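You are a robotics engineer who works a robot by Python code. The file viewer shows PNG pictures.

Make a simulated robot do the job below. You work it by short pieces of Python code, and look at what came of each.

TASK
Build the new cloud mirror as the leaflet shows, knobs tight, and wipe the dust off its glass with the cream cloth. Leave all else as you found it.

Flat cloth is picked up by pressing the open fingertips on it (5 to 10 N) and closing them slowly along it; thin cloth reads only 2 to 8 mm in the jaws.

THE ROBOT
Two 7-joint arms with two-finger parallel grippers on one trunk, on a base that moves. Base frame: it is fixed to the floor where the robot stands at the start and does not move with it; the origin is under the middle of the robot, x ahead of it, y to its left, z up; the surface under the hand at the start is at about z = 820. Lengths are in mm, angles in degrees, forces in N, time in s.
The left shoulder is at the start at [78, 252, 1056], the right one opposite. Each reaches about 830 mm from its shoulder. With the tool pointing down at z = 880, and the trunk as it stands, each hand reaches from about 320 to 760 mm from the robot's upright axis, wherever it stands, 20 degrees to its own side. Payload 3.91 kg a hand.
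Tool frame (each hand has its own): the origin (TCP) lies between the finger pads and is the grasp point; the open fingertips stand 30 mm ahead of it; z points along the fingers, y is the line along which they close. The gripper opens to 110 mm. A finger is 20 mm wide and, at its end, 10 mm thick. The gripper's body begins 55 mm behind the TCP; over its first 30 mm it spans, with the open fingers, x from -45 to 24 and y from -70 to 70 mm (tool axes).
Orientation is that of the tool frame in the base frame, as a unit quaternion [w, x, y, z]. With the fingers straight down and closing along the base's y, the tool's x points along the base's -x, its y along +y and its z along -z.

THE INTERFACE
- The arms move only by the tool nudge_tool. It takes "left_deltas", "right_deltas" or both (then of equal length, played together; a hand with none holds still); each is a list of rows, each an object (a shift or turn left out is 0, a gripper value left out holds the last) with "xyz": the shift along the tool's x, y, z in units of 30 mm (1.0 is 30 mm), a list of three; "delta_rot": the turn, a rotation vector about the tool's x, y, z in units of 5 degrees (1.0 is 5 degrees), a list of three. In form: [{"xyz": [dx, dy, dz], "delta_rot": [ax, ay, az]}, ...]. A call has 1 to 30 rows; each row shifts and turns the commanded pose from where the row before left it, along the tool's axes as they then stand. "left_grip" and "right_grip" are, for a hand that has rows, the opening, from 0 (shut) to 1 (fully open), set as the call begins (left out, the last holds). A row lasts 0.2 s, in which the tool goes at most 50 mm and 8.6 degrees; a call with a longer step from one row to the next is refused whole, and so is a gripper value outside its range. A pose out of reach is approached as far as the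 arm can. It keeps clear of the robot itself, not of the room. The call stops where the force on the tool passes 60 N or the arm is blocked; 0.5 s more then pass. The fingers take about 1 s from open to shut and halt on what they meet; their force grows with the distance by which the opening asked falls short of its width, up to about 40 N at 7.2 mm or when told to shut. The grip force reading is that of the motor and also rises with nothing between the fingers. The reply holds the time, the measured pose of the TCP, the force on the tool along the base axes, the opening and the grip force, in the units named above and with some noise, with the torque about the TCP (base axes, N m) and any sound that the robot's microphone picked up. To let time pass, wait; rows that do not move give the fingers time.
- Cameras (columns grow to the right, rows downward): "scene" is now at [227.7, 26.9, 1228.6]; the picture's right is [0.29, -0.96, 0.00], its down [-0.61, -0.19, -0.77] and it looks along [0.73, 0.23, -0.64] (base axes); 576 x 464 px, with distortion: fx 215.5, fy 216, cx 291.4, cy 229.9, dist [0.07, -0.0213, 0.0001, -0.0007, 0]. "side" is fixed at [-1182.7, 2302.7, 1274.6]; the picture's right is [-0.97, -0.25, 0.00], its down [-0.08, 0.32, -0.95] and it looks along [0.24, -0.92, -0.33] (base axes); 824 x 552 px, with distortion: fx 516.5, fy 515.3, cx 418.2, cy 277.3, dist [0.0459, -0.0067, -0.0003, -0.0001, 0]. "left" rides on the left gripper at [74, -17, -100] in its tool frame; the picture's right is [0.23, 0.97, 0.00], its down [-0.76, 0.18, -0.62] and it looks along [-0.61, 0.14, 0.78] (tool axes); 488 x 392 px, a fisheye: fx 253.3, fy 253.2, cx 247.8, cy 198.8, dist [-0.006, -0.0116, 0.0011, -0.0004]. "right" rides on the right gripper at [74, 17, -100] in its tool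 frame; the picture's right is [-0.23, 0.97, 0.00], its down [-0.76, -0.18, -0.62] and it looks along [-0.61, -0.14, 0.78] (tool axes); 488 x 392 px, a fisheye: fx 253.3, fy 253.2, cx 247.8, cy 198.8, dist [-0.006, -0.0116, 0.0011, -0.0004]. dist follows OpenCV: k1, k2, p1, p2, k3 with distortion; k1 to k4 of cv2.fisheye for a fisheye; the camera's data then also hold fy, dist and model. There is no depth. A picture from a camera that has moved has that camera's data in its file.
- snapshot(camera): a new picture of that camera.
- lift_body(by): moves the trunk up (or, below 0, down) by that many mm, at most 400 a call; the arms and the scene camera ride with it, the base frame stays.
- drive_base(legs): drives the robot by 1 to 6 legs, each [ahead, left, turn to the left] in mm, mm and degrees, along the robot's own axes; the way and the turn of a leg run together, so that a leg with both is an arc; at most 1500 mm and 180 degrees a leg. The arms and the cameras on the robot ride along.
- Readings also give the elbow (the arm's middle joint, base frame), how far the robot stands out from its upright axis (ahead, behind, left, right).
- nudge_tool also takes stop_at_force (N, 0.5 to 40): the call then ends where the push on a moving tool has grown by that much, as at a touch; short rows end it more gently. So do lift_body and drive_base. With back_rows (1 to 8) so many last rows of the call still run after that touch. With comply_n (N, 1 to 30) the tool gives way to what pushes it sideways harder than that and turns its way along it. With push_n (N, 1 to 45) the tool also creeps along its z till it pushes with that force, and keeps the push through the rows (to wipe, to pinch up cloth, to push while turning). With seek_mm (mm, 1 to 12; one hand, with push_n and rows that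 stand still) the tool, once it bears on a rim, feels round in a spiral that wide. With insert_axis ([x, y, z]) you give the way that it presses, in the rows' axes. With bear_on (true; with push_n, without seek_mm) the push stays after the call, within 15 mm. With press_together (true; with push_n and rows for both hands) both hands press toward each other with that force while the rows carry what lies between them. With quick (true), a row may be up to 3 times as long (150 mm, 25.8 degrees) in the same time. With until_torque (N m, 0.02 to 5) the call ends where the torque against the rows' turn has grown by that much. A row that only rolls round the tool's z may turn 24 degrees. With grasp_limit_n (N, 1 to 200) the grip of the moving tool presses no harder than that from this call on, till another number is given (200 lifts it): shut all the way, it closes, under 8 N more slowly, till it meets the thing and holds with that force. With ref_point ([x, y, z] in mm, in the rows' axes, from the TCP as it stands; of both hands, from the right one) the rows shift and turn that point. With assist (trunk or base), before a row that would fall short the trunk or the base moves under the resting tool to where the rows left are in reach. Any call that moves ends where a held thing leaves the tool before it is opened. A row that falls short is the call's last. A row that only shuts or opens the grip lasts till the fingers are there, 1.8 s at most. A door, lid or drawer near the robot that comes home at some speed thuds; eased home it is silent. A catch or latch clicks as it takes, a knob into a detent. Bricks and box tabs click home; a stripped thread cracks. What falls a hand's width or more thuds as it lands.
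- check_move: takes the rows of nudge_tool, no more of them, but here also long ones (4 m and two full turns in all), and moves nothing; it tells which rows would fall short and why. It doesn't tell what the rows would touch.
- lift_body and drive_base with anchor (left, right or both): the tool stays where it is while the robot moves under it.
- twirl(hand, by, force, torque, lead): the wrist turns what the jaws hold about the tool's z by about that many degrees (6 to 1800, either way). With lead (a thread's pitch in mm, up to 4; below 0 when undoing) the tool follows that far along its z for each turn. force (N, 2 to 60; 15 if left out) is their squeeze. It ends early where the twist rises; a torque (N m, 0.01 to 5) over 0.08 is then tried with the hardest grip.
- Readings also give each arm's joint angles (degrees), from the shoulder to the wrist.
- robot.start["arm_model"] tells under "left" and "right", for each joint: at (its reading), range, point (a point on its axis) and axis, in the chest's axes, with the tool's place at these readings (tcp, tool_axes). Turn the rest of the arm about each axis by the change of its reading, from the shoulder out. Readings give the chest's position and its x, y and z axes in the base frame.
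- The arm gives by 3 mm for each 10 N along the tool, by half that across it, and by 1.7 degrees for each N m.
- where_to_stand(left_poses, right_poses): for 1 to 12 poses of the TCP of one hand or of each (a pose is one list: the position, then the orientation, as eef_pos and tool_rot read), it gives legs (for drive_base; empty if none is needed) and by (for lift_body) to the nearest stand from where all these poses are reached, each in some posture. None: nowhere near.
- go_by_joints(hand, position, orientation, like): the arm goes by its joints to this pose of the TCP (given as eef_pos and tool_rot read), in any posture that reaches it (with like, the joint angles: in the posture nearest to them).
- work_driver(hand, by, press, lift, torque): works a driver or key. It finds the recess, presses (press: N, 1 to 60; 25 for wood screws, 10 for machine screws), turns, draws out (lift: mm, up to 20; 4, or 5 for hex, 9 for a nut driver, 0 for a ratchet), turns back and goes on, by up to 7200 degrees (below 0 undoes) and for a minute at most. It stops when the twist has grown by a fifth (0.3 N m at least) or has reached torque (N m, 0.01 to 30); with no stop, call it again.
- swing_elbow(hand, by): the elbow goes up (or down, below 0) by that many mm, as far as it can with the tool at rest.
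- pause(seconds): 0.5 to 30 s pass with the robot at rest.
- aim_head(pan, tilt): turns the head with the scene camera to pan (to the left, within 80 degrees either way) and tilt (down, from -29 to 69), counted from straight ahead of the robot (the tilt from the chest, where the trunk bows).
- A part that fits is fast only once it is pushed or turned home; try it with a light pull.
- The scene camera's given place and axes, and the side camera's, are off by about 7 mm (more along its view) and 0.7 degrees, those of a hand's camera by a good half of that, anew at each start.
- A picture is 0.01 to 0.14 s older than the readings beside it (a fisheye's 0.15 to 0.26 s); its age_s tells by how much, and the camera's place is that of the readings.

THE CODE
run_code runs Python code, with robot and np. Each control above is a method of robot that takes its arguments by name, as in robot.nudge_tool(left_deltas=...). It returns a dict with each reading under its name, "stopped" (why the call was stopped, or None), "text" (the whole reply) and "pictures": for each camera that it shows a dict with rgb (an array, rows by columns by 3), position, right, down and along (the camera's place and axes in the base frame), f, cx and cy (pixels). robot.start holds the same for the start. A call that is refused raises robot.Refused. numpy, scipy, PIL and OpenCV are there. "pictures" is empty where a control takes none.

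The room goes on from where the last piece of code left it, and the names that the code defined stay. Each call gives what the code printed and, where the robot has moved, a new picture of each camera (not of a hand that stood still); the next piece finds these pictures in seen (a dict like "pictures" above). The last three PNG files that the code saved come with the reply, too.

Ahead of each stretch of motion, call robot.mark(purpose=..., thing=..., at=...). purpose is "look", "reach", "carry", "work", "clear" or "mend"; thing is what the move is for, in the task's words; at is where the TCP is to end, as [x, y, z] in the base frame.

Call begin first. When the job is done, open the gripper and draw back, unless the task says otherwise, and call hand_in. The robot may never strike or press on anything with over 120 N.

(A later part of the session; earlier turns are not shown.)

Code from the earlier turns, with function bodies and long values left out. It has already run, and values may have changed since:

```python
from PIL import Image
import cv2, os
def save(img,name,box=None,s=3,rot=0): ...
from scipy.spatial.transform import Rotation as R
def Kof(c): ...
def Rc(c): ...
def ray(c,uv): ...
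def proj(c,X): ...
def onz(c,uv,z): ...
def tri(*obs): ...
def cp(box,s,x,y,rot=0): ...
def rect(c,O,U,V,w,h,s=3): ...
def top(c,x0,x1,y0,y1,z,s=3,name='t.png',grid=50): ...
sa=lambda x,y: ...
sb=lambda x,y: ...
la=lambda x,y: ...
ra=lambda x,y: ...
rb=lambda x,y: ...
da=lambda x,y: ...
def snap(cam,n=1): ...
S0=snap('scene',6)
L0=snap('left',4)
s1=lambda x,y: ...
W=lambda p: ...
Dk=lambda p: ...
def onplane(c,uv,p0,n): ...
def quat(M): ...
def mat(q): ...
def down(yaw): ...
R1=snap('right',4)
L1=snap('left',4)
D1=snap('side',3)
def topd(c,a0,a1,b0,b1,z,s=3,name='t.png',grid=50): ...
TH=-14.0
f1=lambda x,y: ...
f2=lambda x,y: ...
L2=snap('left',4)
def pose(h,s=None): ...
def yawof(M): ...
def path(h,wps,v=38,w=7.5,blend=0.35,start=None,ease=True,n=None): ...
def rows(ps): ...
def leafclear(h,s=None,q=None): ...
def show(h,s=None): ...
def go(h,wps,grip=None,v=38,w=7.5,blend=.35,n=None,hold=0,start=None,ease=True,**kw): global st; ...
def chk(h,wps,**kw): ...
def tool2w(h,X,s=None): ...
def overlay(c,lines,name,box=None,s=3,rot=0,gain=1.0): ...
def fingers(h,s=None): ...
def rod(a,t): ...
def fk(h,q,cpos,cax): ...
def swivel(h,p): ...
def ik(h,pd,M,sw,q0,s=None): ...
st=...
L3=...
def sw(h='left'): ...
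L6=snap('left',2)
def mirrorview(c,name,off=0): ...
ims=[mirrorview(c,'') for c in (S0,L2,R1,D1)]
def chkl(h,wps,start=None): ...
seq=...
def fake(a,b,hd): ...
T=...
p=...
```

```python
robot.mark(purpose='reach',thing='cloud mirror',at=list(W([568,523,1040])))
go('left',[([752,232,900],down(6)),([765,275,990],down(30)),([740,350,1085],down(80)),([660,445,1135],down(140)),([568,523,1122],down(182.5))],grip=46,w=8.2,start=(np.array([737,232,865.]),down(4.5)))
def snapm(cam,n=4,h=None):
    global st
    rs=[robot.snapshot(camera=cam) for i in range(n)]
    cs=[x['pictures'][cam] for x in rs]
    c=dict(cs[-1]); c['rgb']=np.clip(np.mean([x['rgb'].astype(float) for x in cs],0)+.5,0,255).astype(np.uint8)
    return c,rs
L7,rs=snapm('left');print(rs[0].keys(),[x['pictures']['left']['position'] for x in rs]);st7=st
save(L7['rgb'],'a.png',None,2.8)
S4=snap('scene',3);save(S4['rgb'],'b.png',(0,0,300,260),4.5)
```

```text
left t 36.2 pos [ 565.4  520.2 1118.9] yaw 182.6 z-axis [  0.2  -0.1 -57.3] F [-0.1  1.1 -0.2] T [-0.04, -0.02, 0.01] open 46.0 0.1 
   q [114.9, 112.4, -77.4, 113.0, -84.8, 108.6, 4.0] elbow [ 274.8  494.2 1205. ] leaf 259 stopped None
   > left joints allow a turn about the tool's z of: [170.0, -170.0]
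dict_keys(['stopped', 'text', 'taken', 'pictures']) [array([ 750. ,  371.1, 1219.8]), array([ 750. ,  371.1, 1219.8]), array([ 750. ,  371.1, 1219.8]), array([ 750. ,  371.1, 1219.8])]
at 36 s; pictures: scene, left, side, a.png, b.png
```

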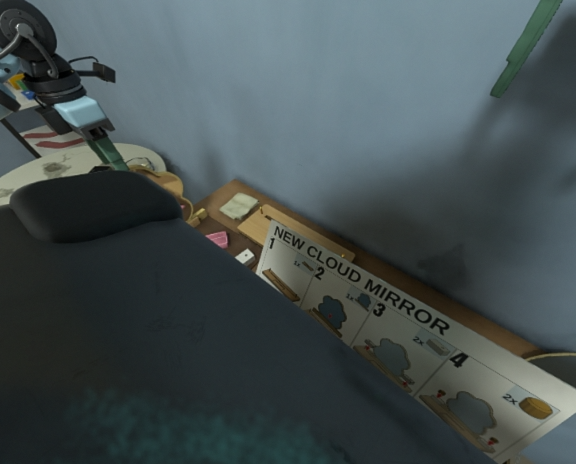

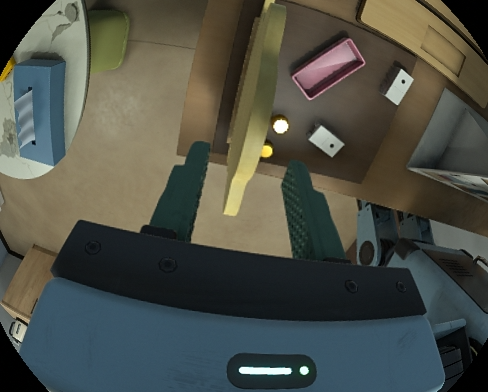

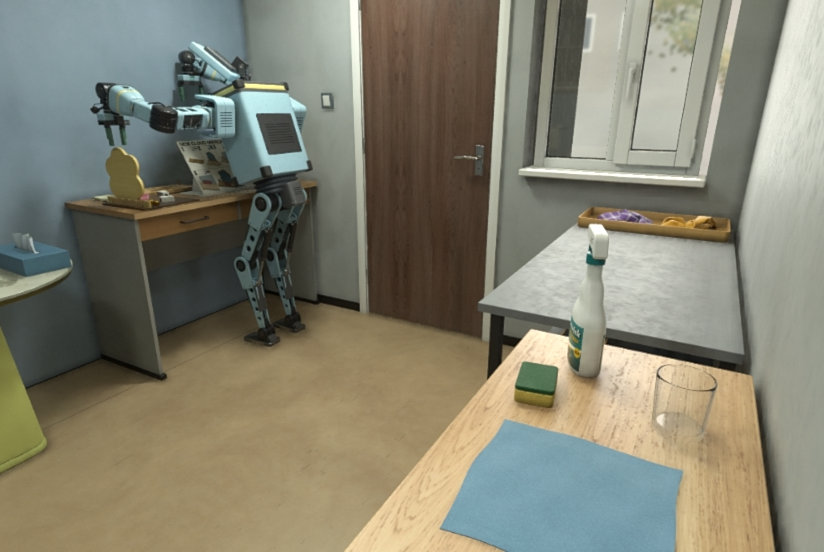

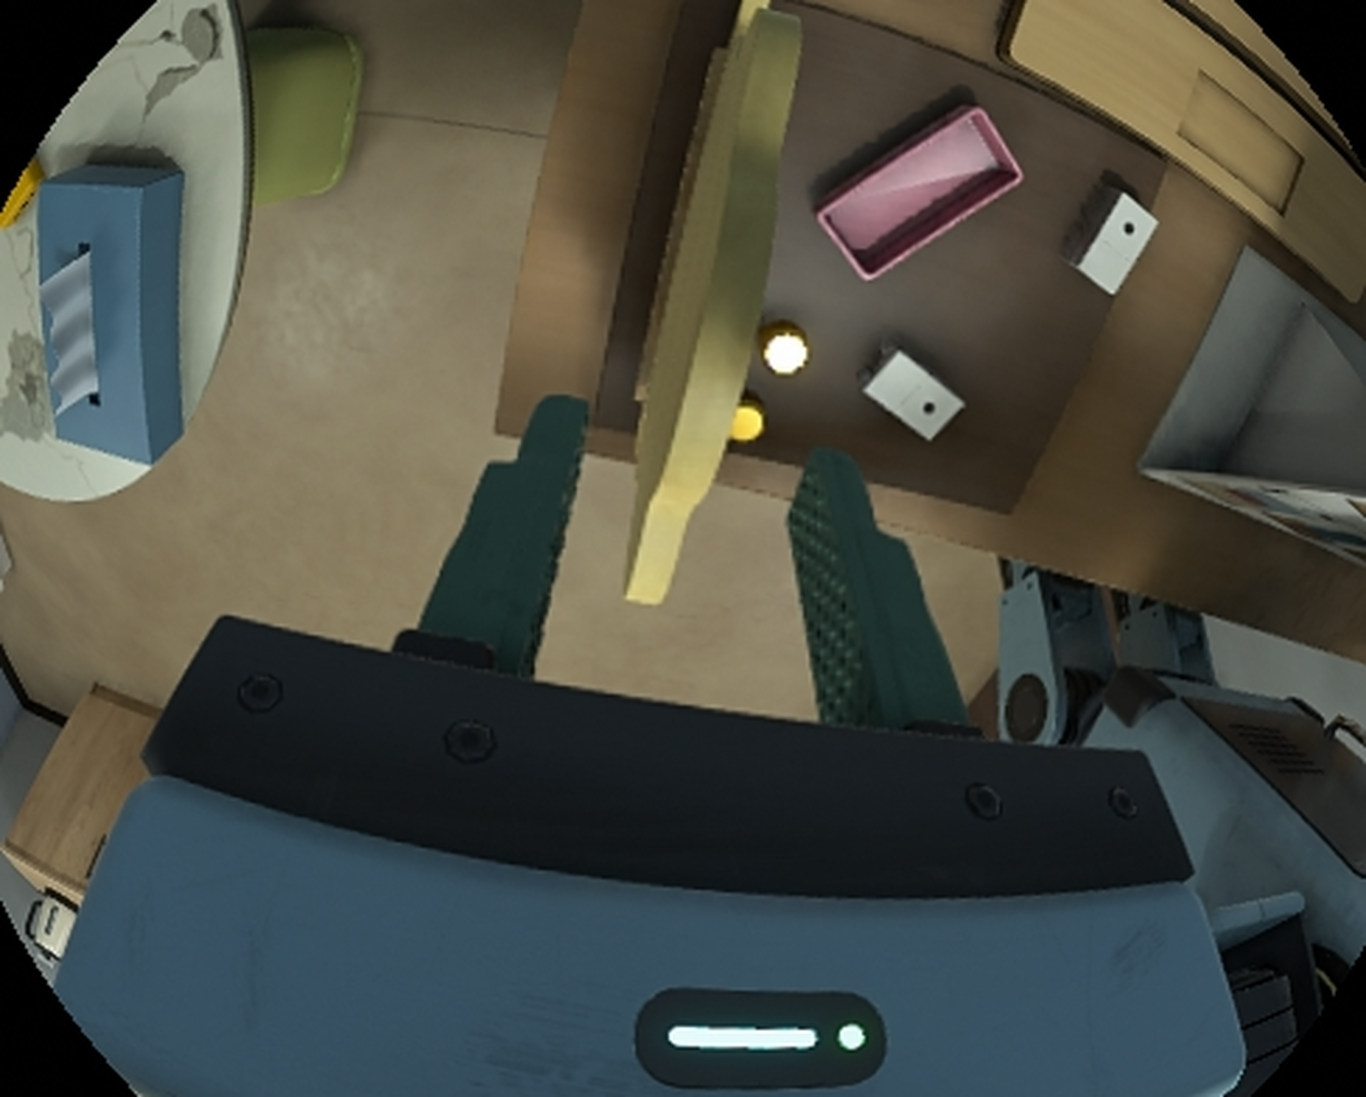

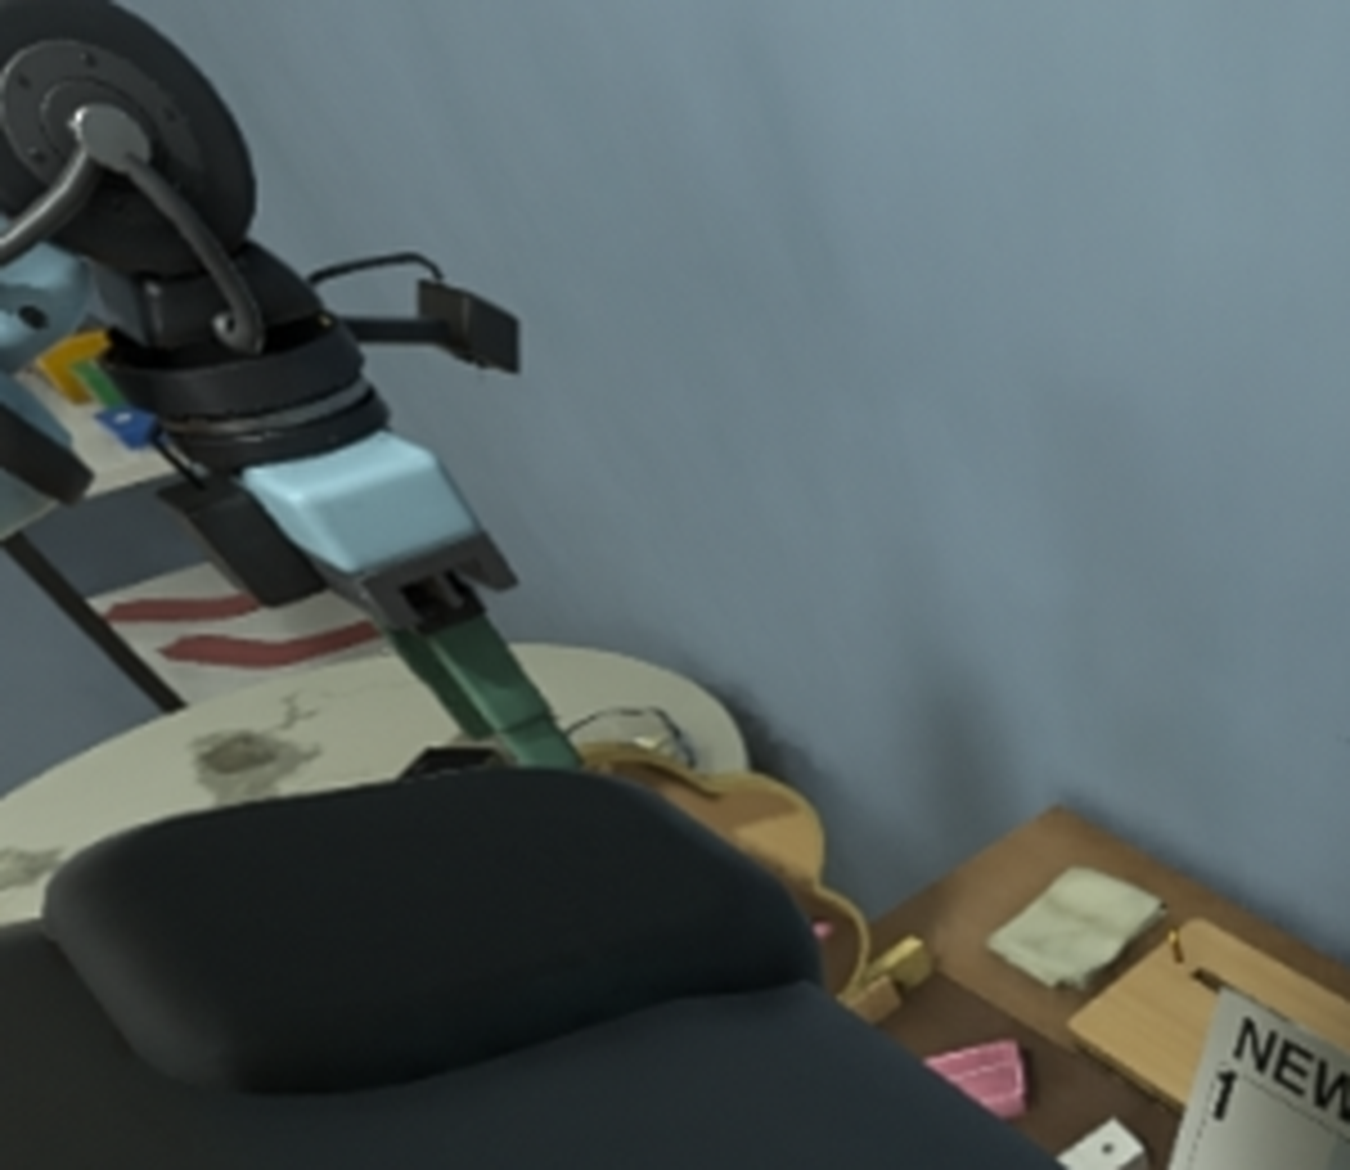

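```python
Image.fromarray(np.hstack([topd(c,470,730,250,480,849,3.2,None,20) for c in (L7,L2)])).save('a.png')
Image.fromarray(np.hstack([topd(L7,440,710,480,570,z,4,None,10) for z in (1066,1035,985,852)])).save('b.png')
Image.fromarray(np.hstack([topd(c,600,730,250,350,849,5,None,10) for c in (L7,L3,L6)])).save('c.png')
print(Dk(L7['position']))
```

```text
[ 637.9  541.5 1219.8]
at 36 s; pictures: a.png, b.png, c.png
```

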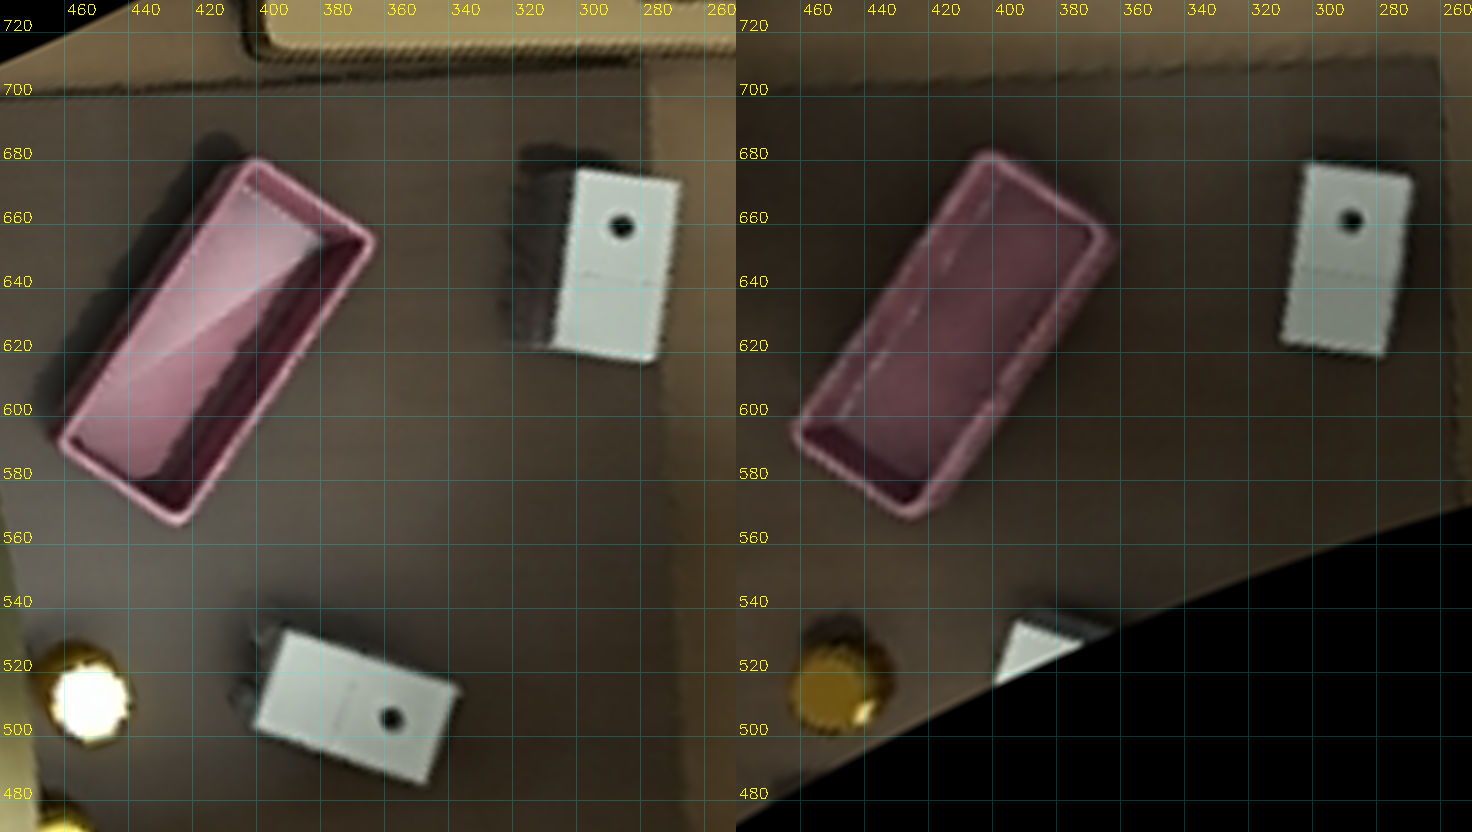

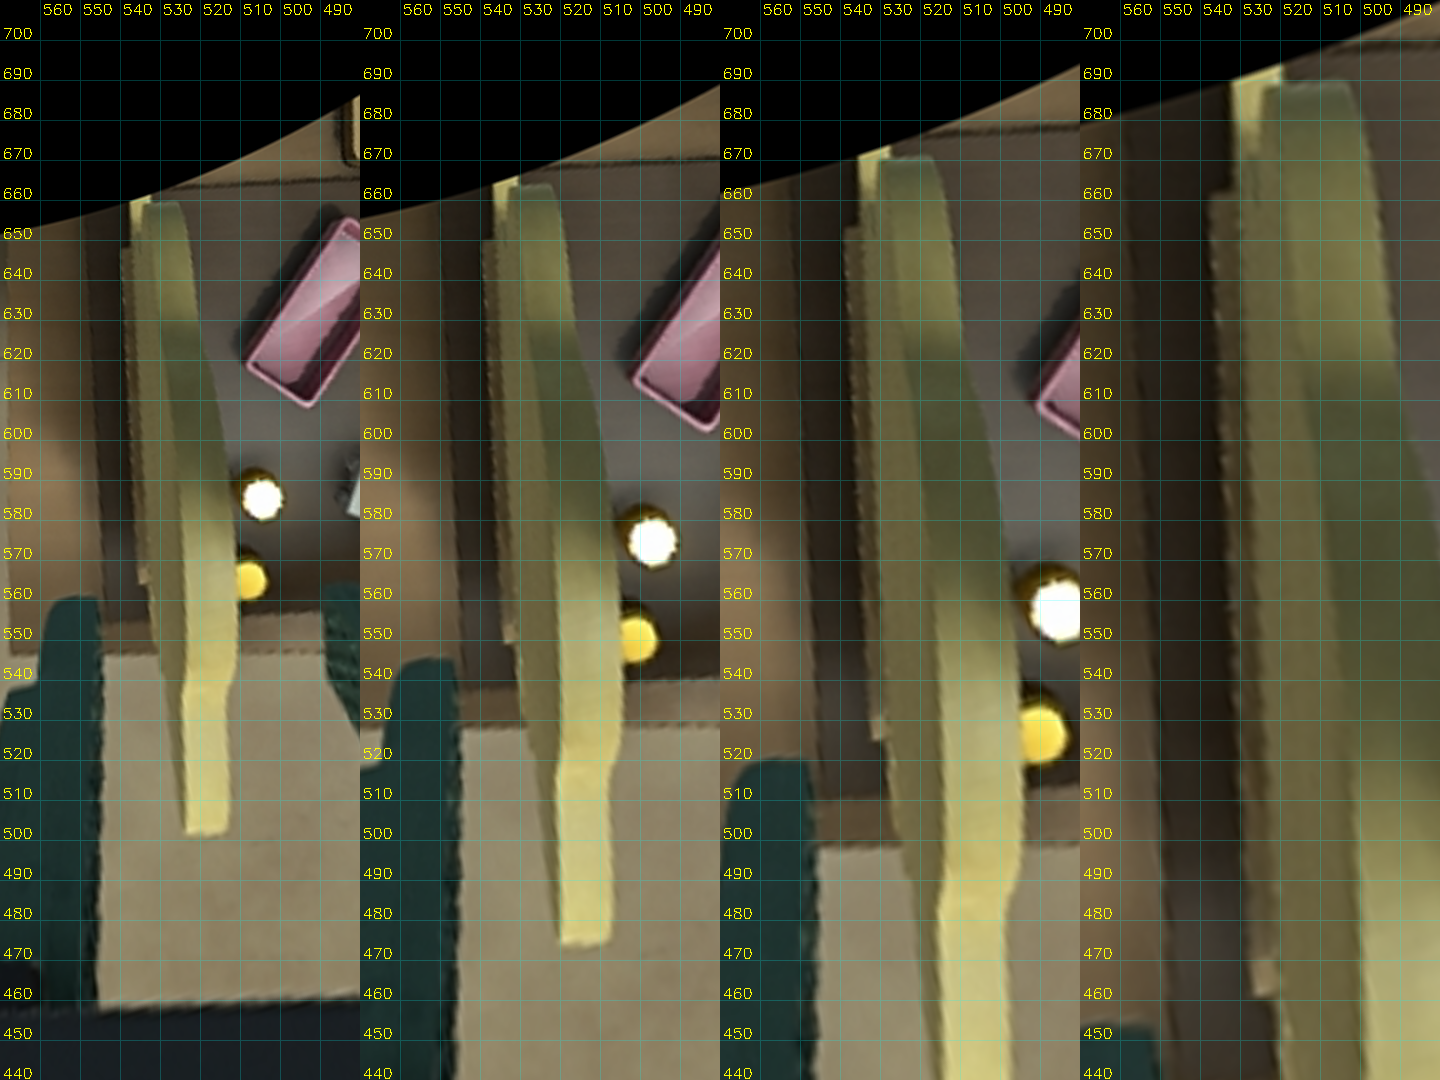

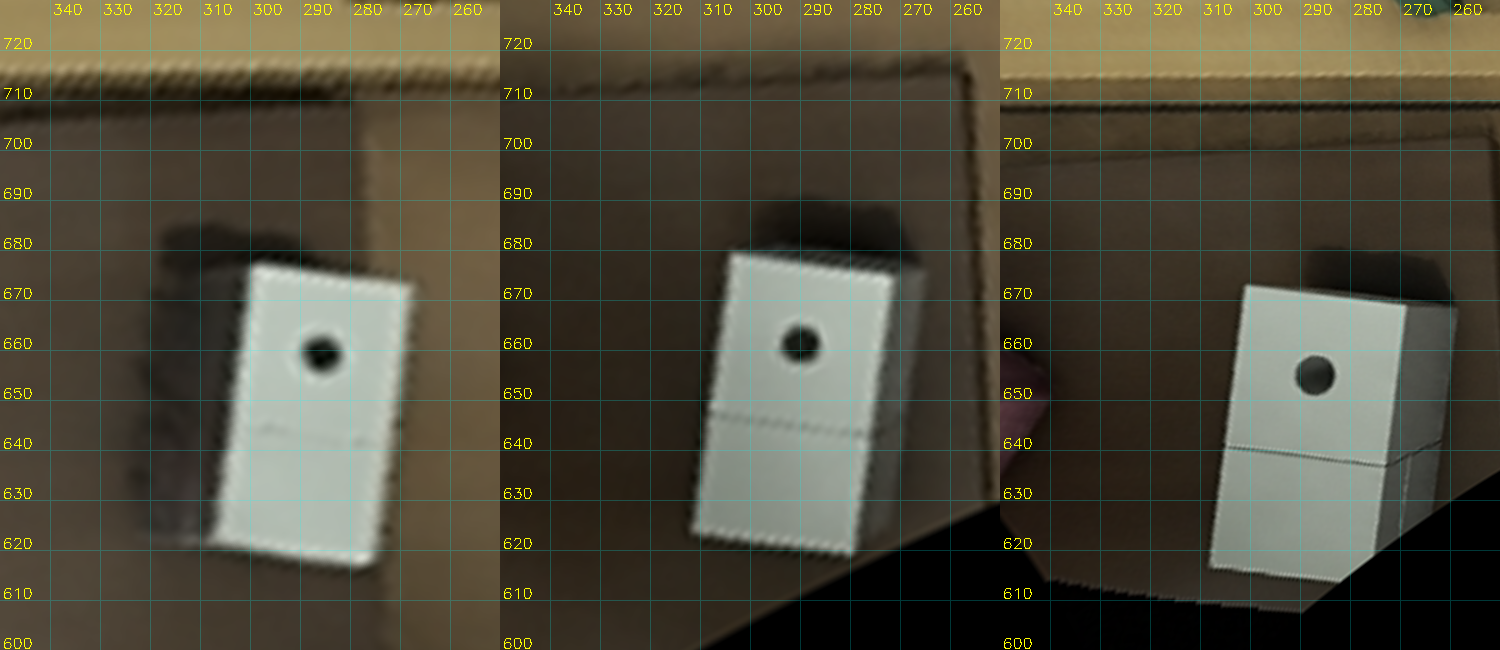

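```python
go('left',[([566,518.6,1040],down(182.7))],v=22,hold=1)
L8=snap('left',3);st8=st
def grip(h,mm,n=1,**kw):
    global st
    st=robot.nudge_tool(**{h+'_deltas':[{'xyz':[0,0,0]}]*n,h+'_grip':mm/110},**kw);show(h);return st
grip('left',0,2,grasp_limit_n=30)
L9=snap('left',3);st9=st
save(L9['rgb'],'a.png',(100,0,400,280),4)
Image.fromarray(np.hstack([topd(c,400,700,480,570,z,4,None,10) for c,z in ((L8,1066),(L9,1066),(L8,852),(L9,852))])).save('b.png')
```

```text
left t 37.7 pos [ 565.3  519.8 1040. ] yaw 182.6 z-axis [  0.2   0.  -57.3] F [0.1 0.7 0.1] T [-0.01, 0.01, 0.02] open 46.0 0.0 
   q [106.4, 115.5, -86.3, 115.7, -88.4, 91.9, 3.0] elbow [ 257.2  493.  1219.3] leaf 259 stopped None
   > left joints allow a turn about the tool's z of: [170.0, -160.0]
left t 39.5 pos [ 565.7  519.2 1040.3] yaw 182.6 z-axis [  0.   -0.1 -57.3] F [ 0.6 -0.2  0.1] T [-0.01, -0.01, 0.01] open 12.1 24.0 
   q [106.2, 115.4, -86.2, 115.8, -88.3, 92.1, 3.2] elbow [ 258.5  491.  1216.2] leaf 258 stopped None
   > left joints allow a turn about the tool's z of: [170.0, -160.0]
at 40 s; pictures: scene, left, side, a.png, b.png
```

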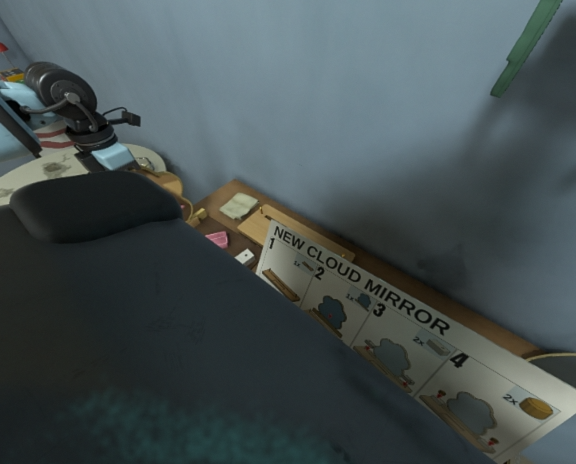

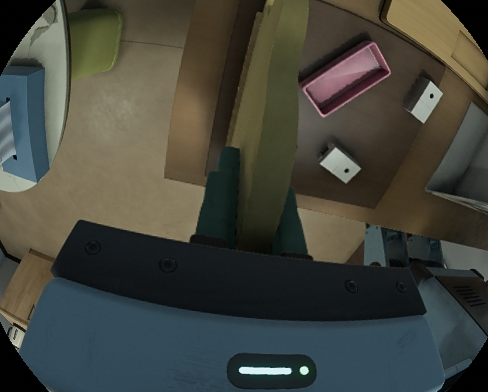

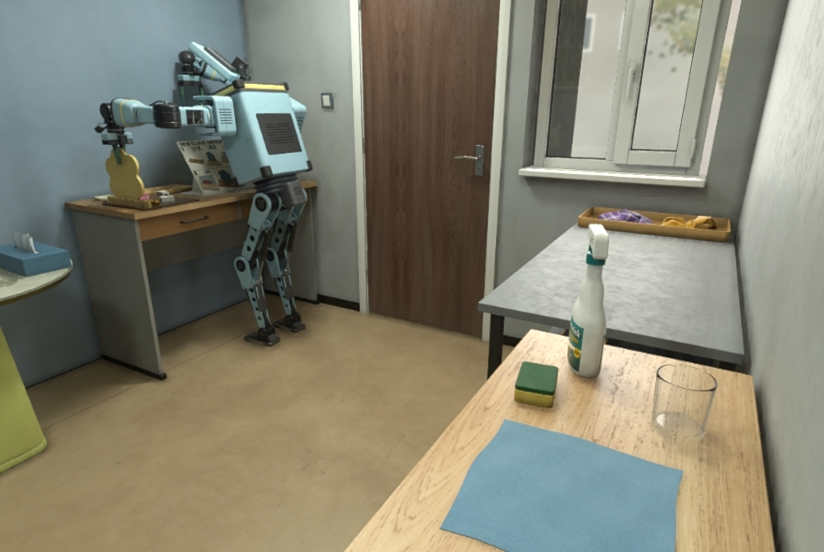

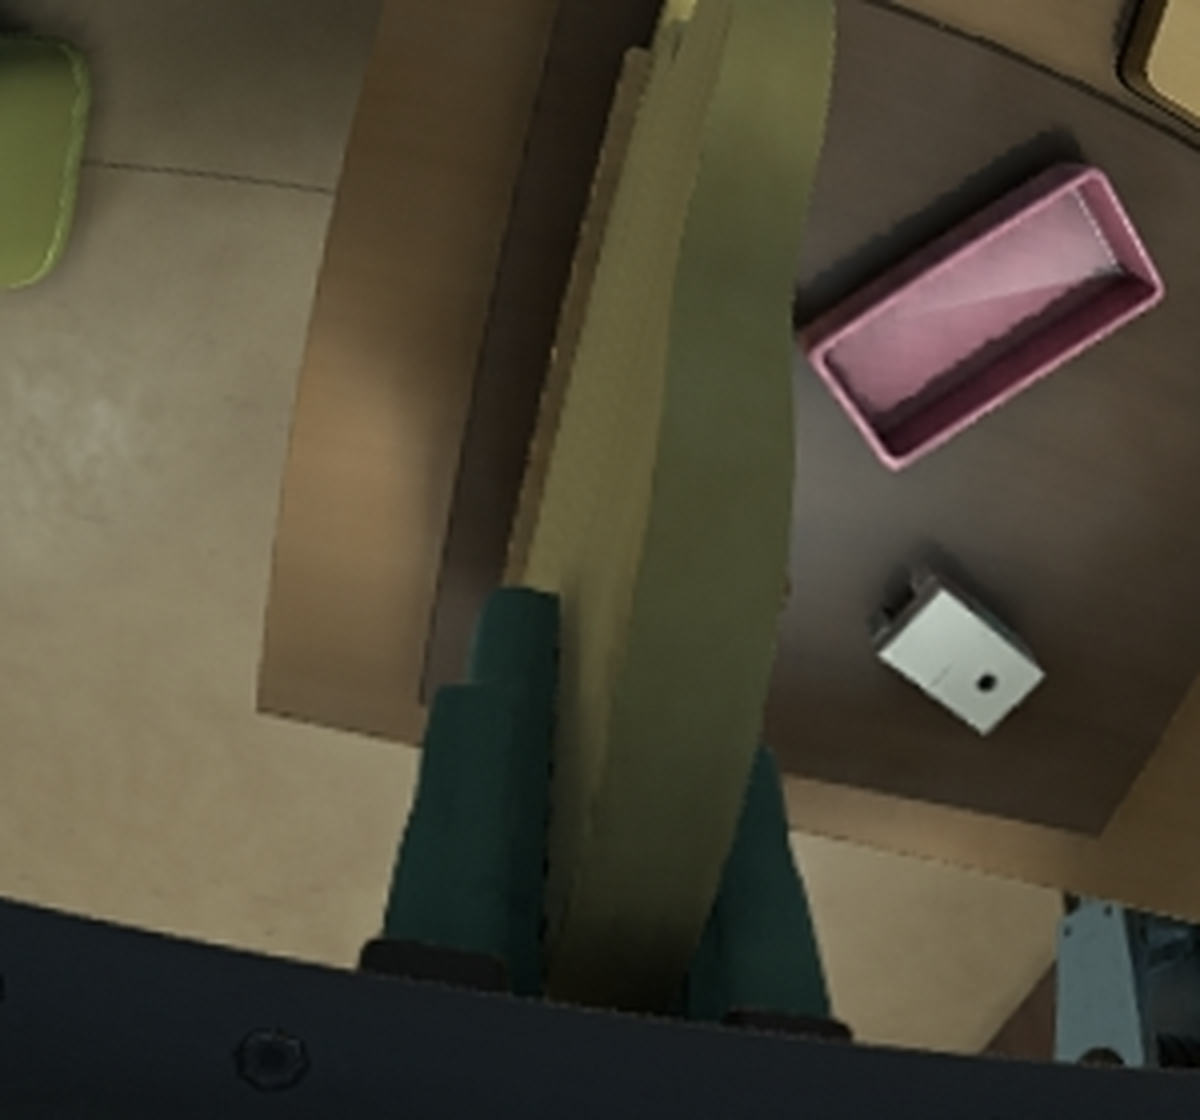

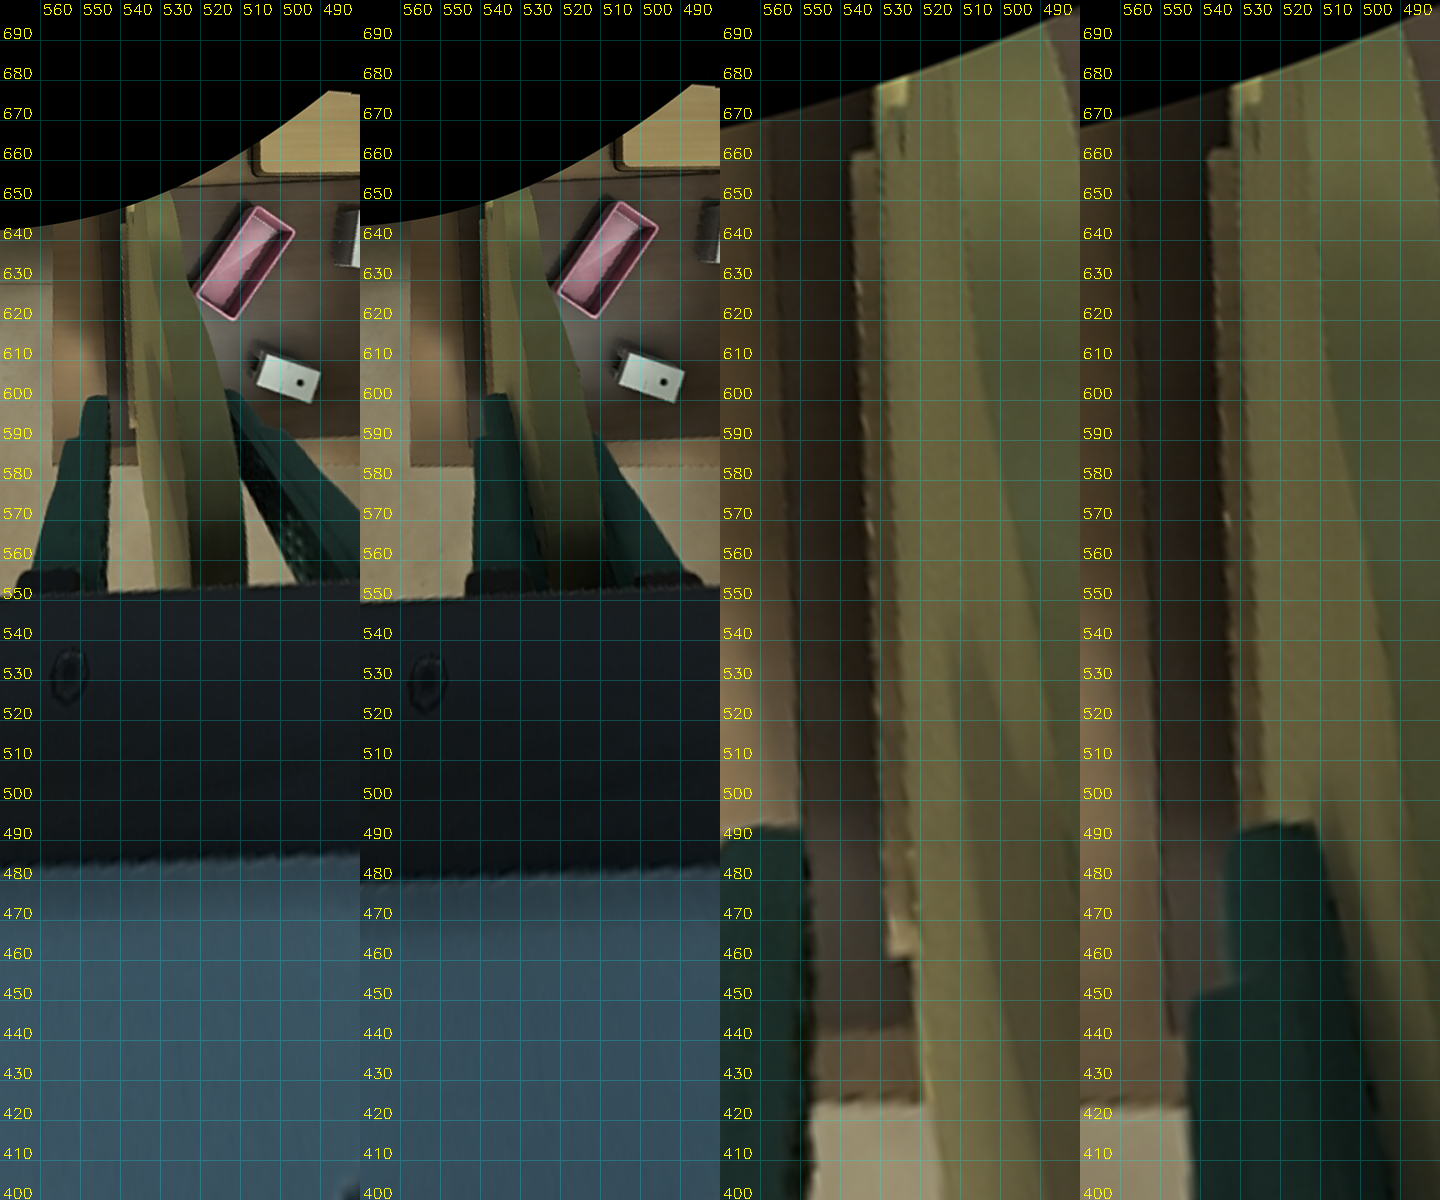

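```python
robot.mark(purpose='carry',thing='cloud mirror',at=list(W([817,218.5,1042])))
p,M=pose('left')
go('left',[(p+[0,0,48],M)],v=9)
D2=snap('side',3);save(D2['rgb'],'a.png',(70,100,200,220),7)
chkl('left',[([566,519,1118],down(182.6)),([680,450,1120],down(140)),([780,340,1120],down(100)),([817,218.5,1118],down(90)),([817,218.5,1040],down(90)),([817,218,1120],down(90)),([700,300,1100],down(150)),([660,290,865],down(172)),([660,300,1000],down(172)),([760,200,1150],down(120)),([813,66,1100],down(90)),([813,66,880],down(90))])
```

```text
left t 41.3 pos [ 566.4  519.8 1087. ] yaw 182.6 z-axis [  0.   -0.1 -57.3] F [-0.7  0.1 -4.9] T [-0.0, -0.02, 0.0] open 12.1 23.9 
   q [108.4, 114.2, -78.9, 114.6, -85.4, 100.9, 3.5] elbow [ 266.   493.8 1215. ] leaf 259 stopped None
   > left joints allow a turn about the tool's z of: [170.0, -170.0]
every row is in reach
at 41 s; pictures: scene, left, side, a.png
```

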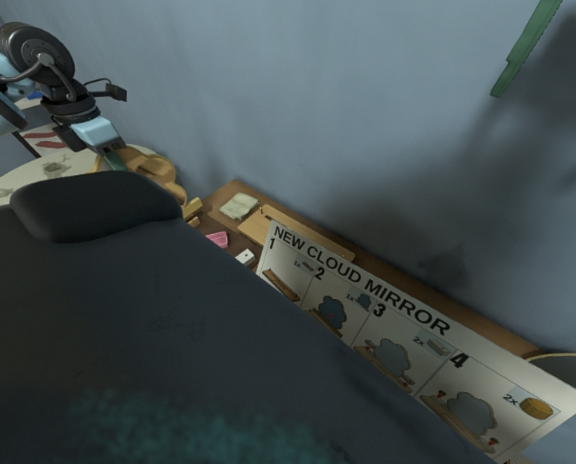

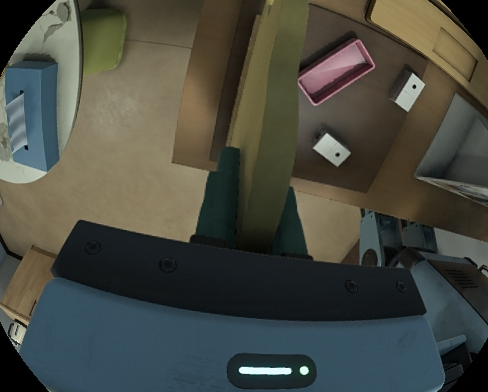

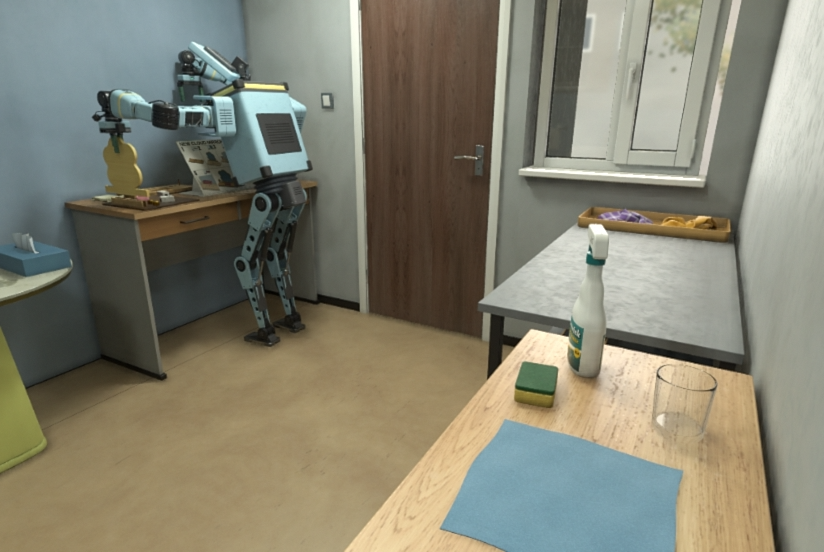

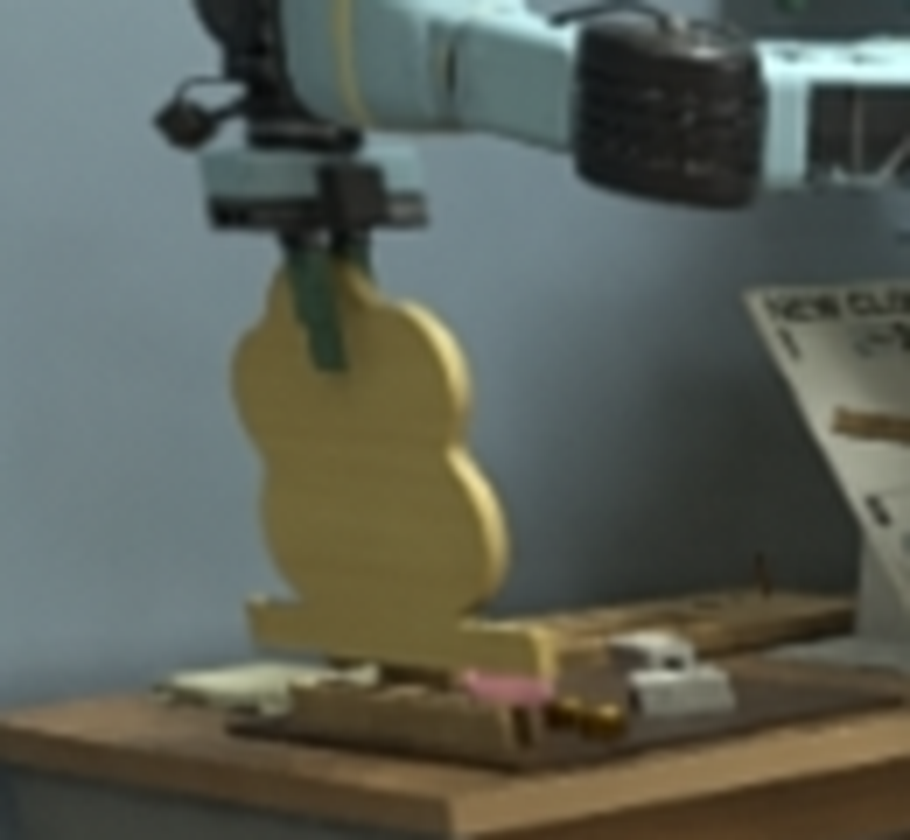

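```python
go('left',[([590,510,1120],down(174)),([680,450,1122],down(140)),([780,340,1122],down(101)),([817,218.5,1118],down(90))],v=28,w=6,hold=3)
L10=snap('left',4);R4=snap('right',6);S5=snap('scene',4);st10=st
topd(L10,700,900,30,420,841,3.8,'a.png',10)
topd(R4,700,900,30,420,841,3.8,'b.png',10)
def front(c,a,b0,b1,z0,z1,s=3,name=None,grid=20,gain=1):
    im=rect(c,W([a,b1,z1]),W([0,-1,0]),[0,0,-1],b1-b0,z1-z0,s);im=np.clip(im*float(gain),0,255).astype(np.uint8)
    if grid:
        ov=im.copy()
        for z in np.arange(np.ceil(z0/grid)*grid,z1,grid): cv2.line(ov,(0,int((z1-z)*s)),(im.shape[1],int((z1-z)*s)),(0,255,255),1)
        for y in np.arange(np.ceil(b0/grid)*grid,b1,grid): cv2.line(ov,(int((b1-y)*s),0),(int((b1-y)*s),im.shape[0]),(0,255,255),1)
        im=cv2.addWeighted(im,.8,ov,.2,0)
        for z in np.arange(np.ceil(z0/grid)*grid,z1,grid): cv2.putText(im,str(int(z)),(2,int((z1-z)*s)-2),0,.45,(255,255,0),1)
        for y in np.arange(np.ceil(b0/grid)*grid,b1,grid): cv2.putText(im,str(int(y)),(int((b1-y)*s)+2,14),0,.45,(255,255,0),1)
    if name: Image.fromarray(im).save(name)
    return im
front(R4,811,50,390,820,1160,3.5,'c.png',20,1.6);
```

```text
left t 46.0 pos [ 816.8  218.7 1115.3] yaw 90.4 z-axis [ -0.    0.3 -57.3] F [ 0.   0.3 -5.6] T [-0.03, -0.02, -0.02] open 12.1 24.5 
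   q [107.9, 51.8, -74.7, 100.4, -86.9, 105.7, -40.6] elbow [ 601.8  424.1 1223. ] leaf 163 stopped None
   > left joints allow a turn about the tool's z of: [130.0, -210.0]
at 46 s; pictures: scene, left, side, a.png, b.png, c.png
```

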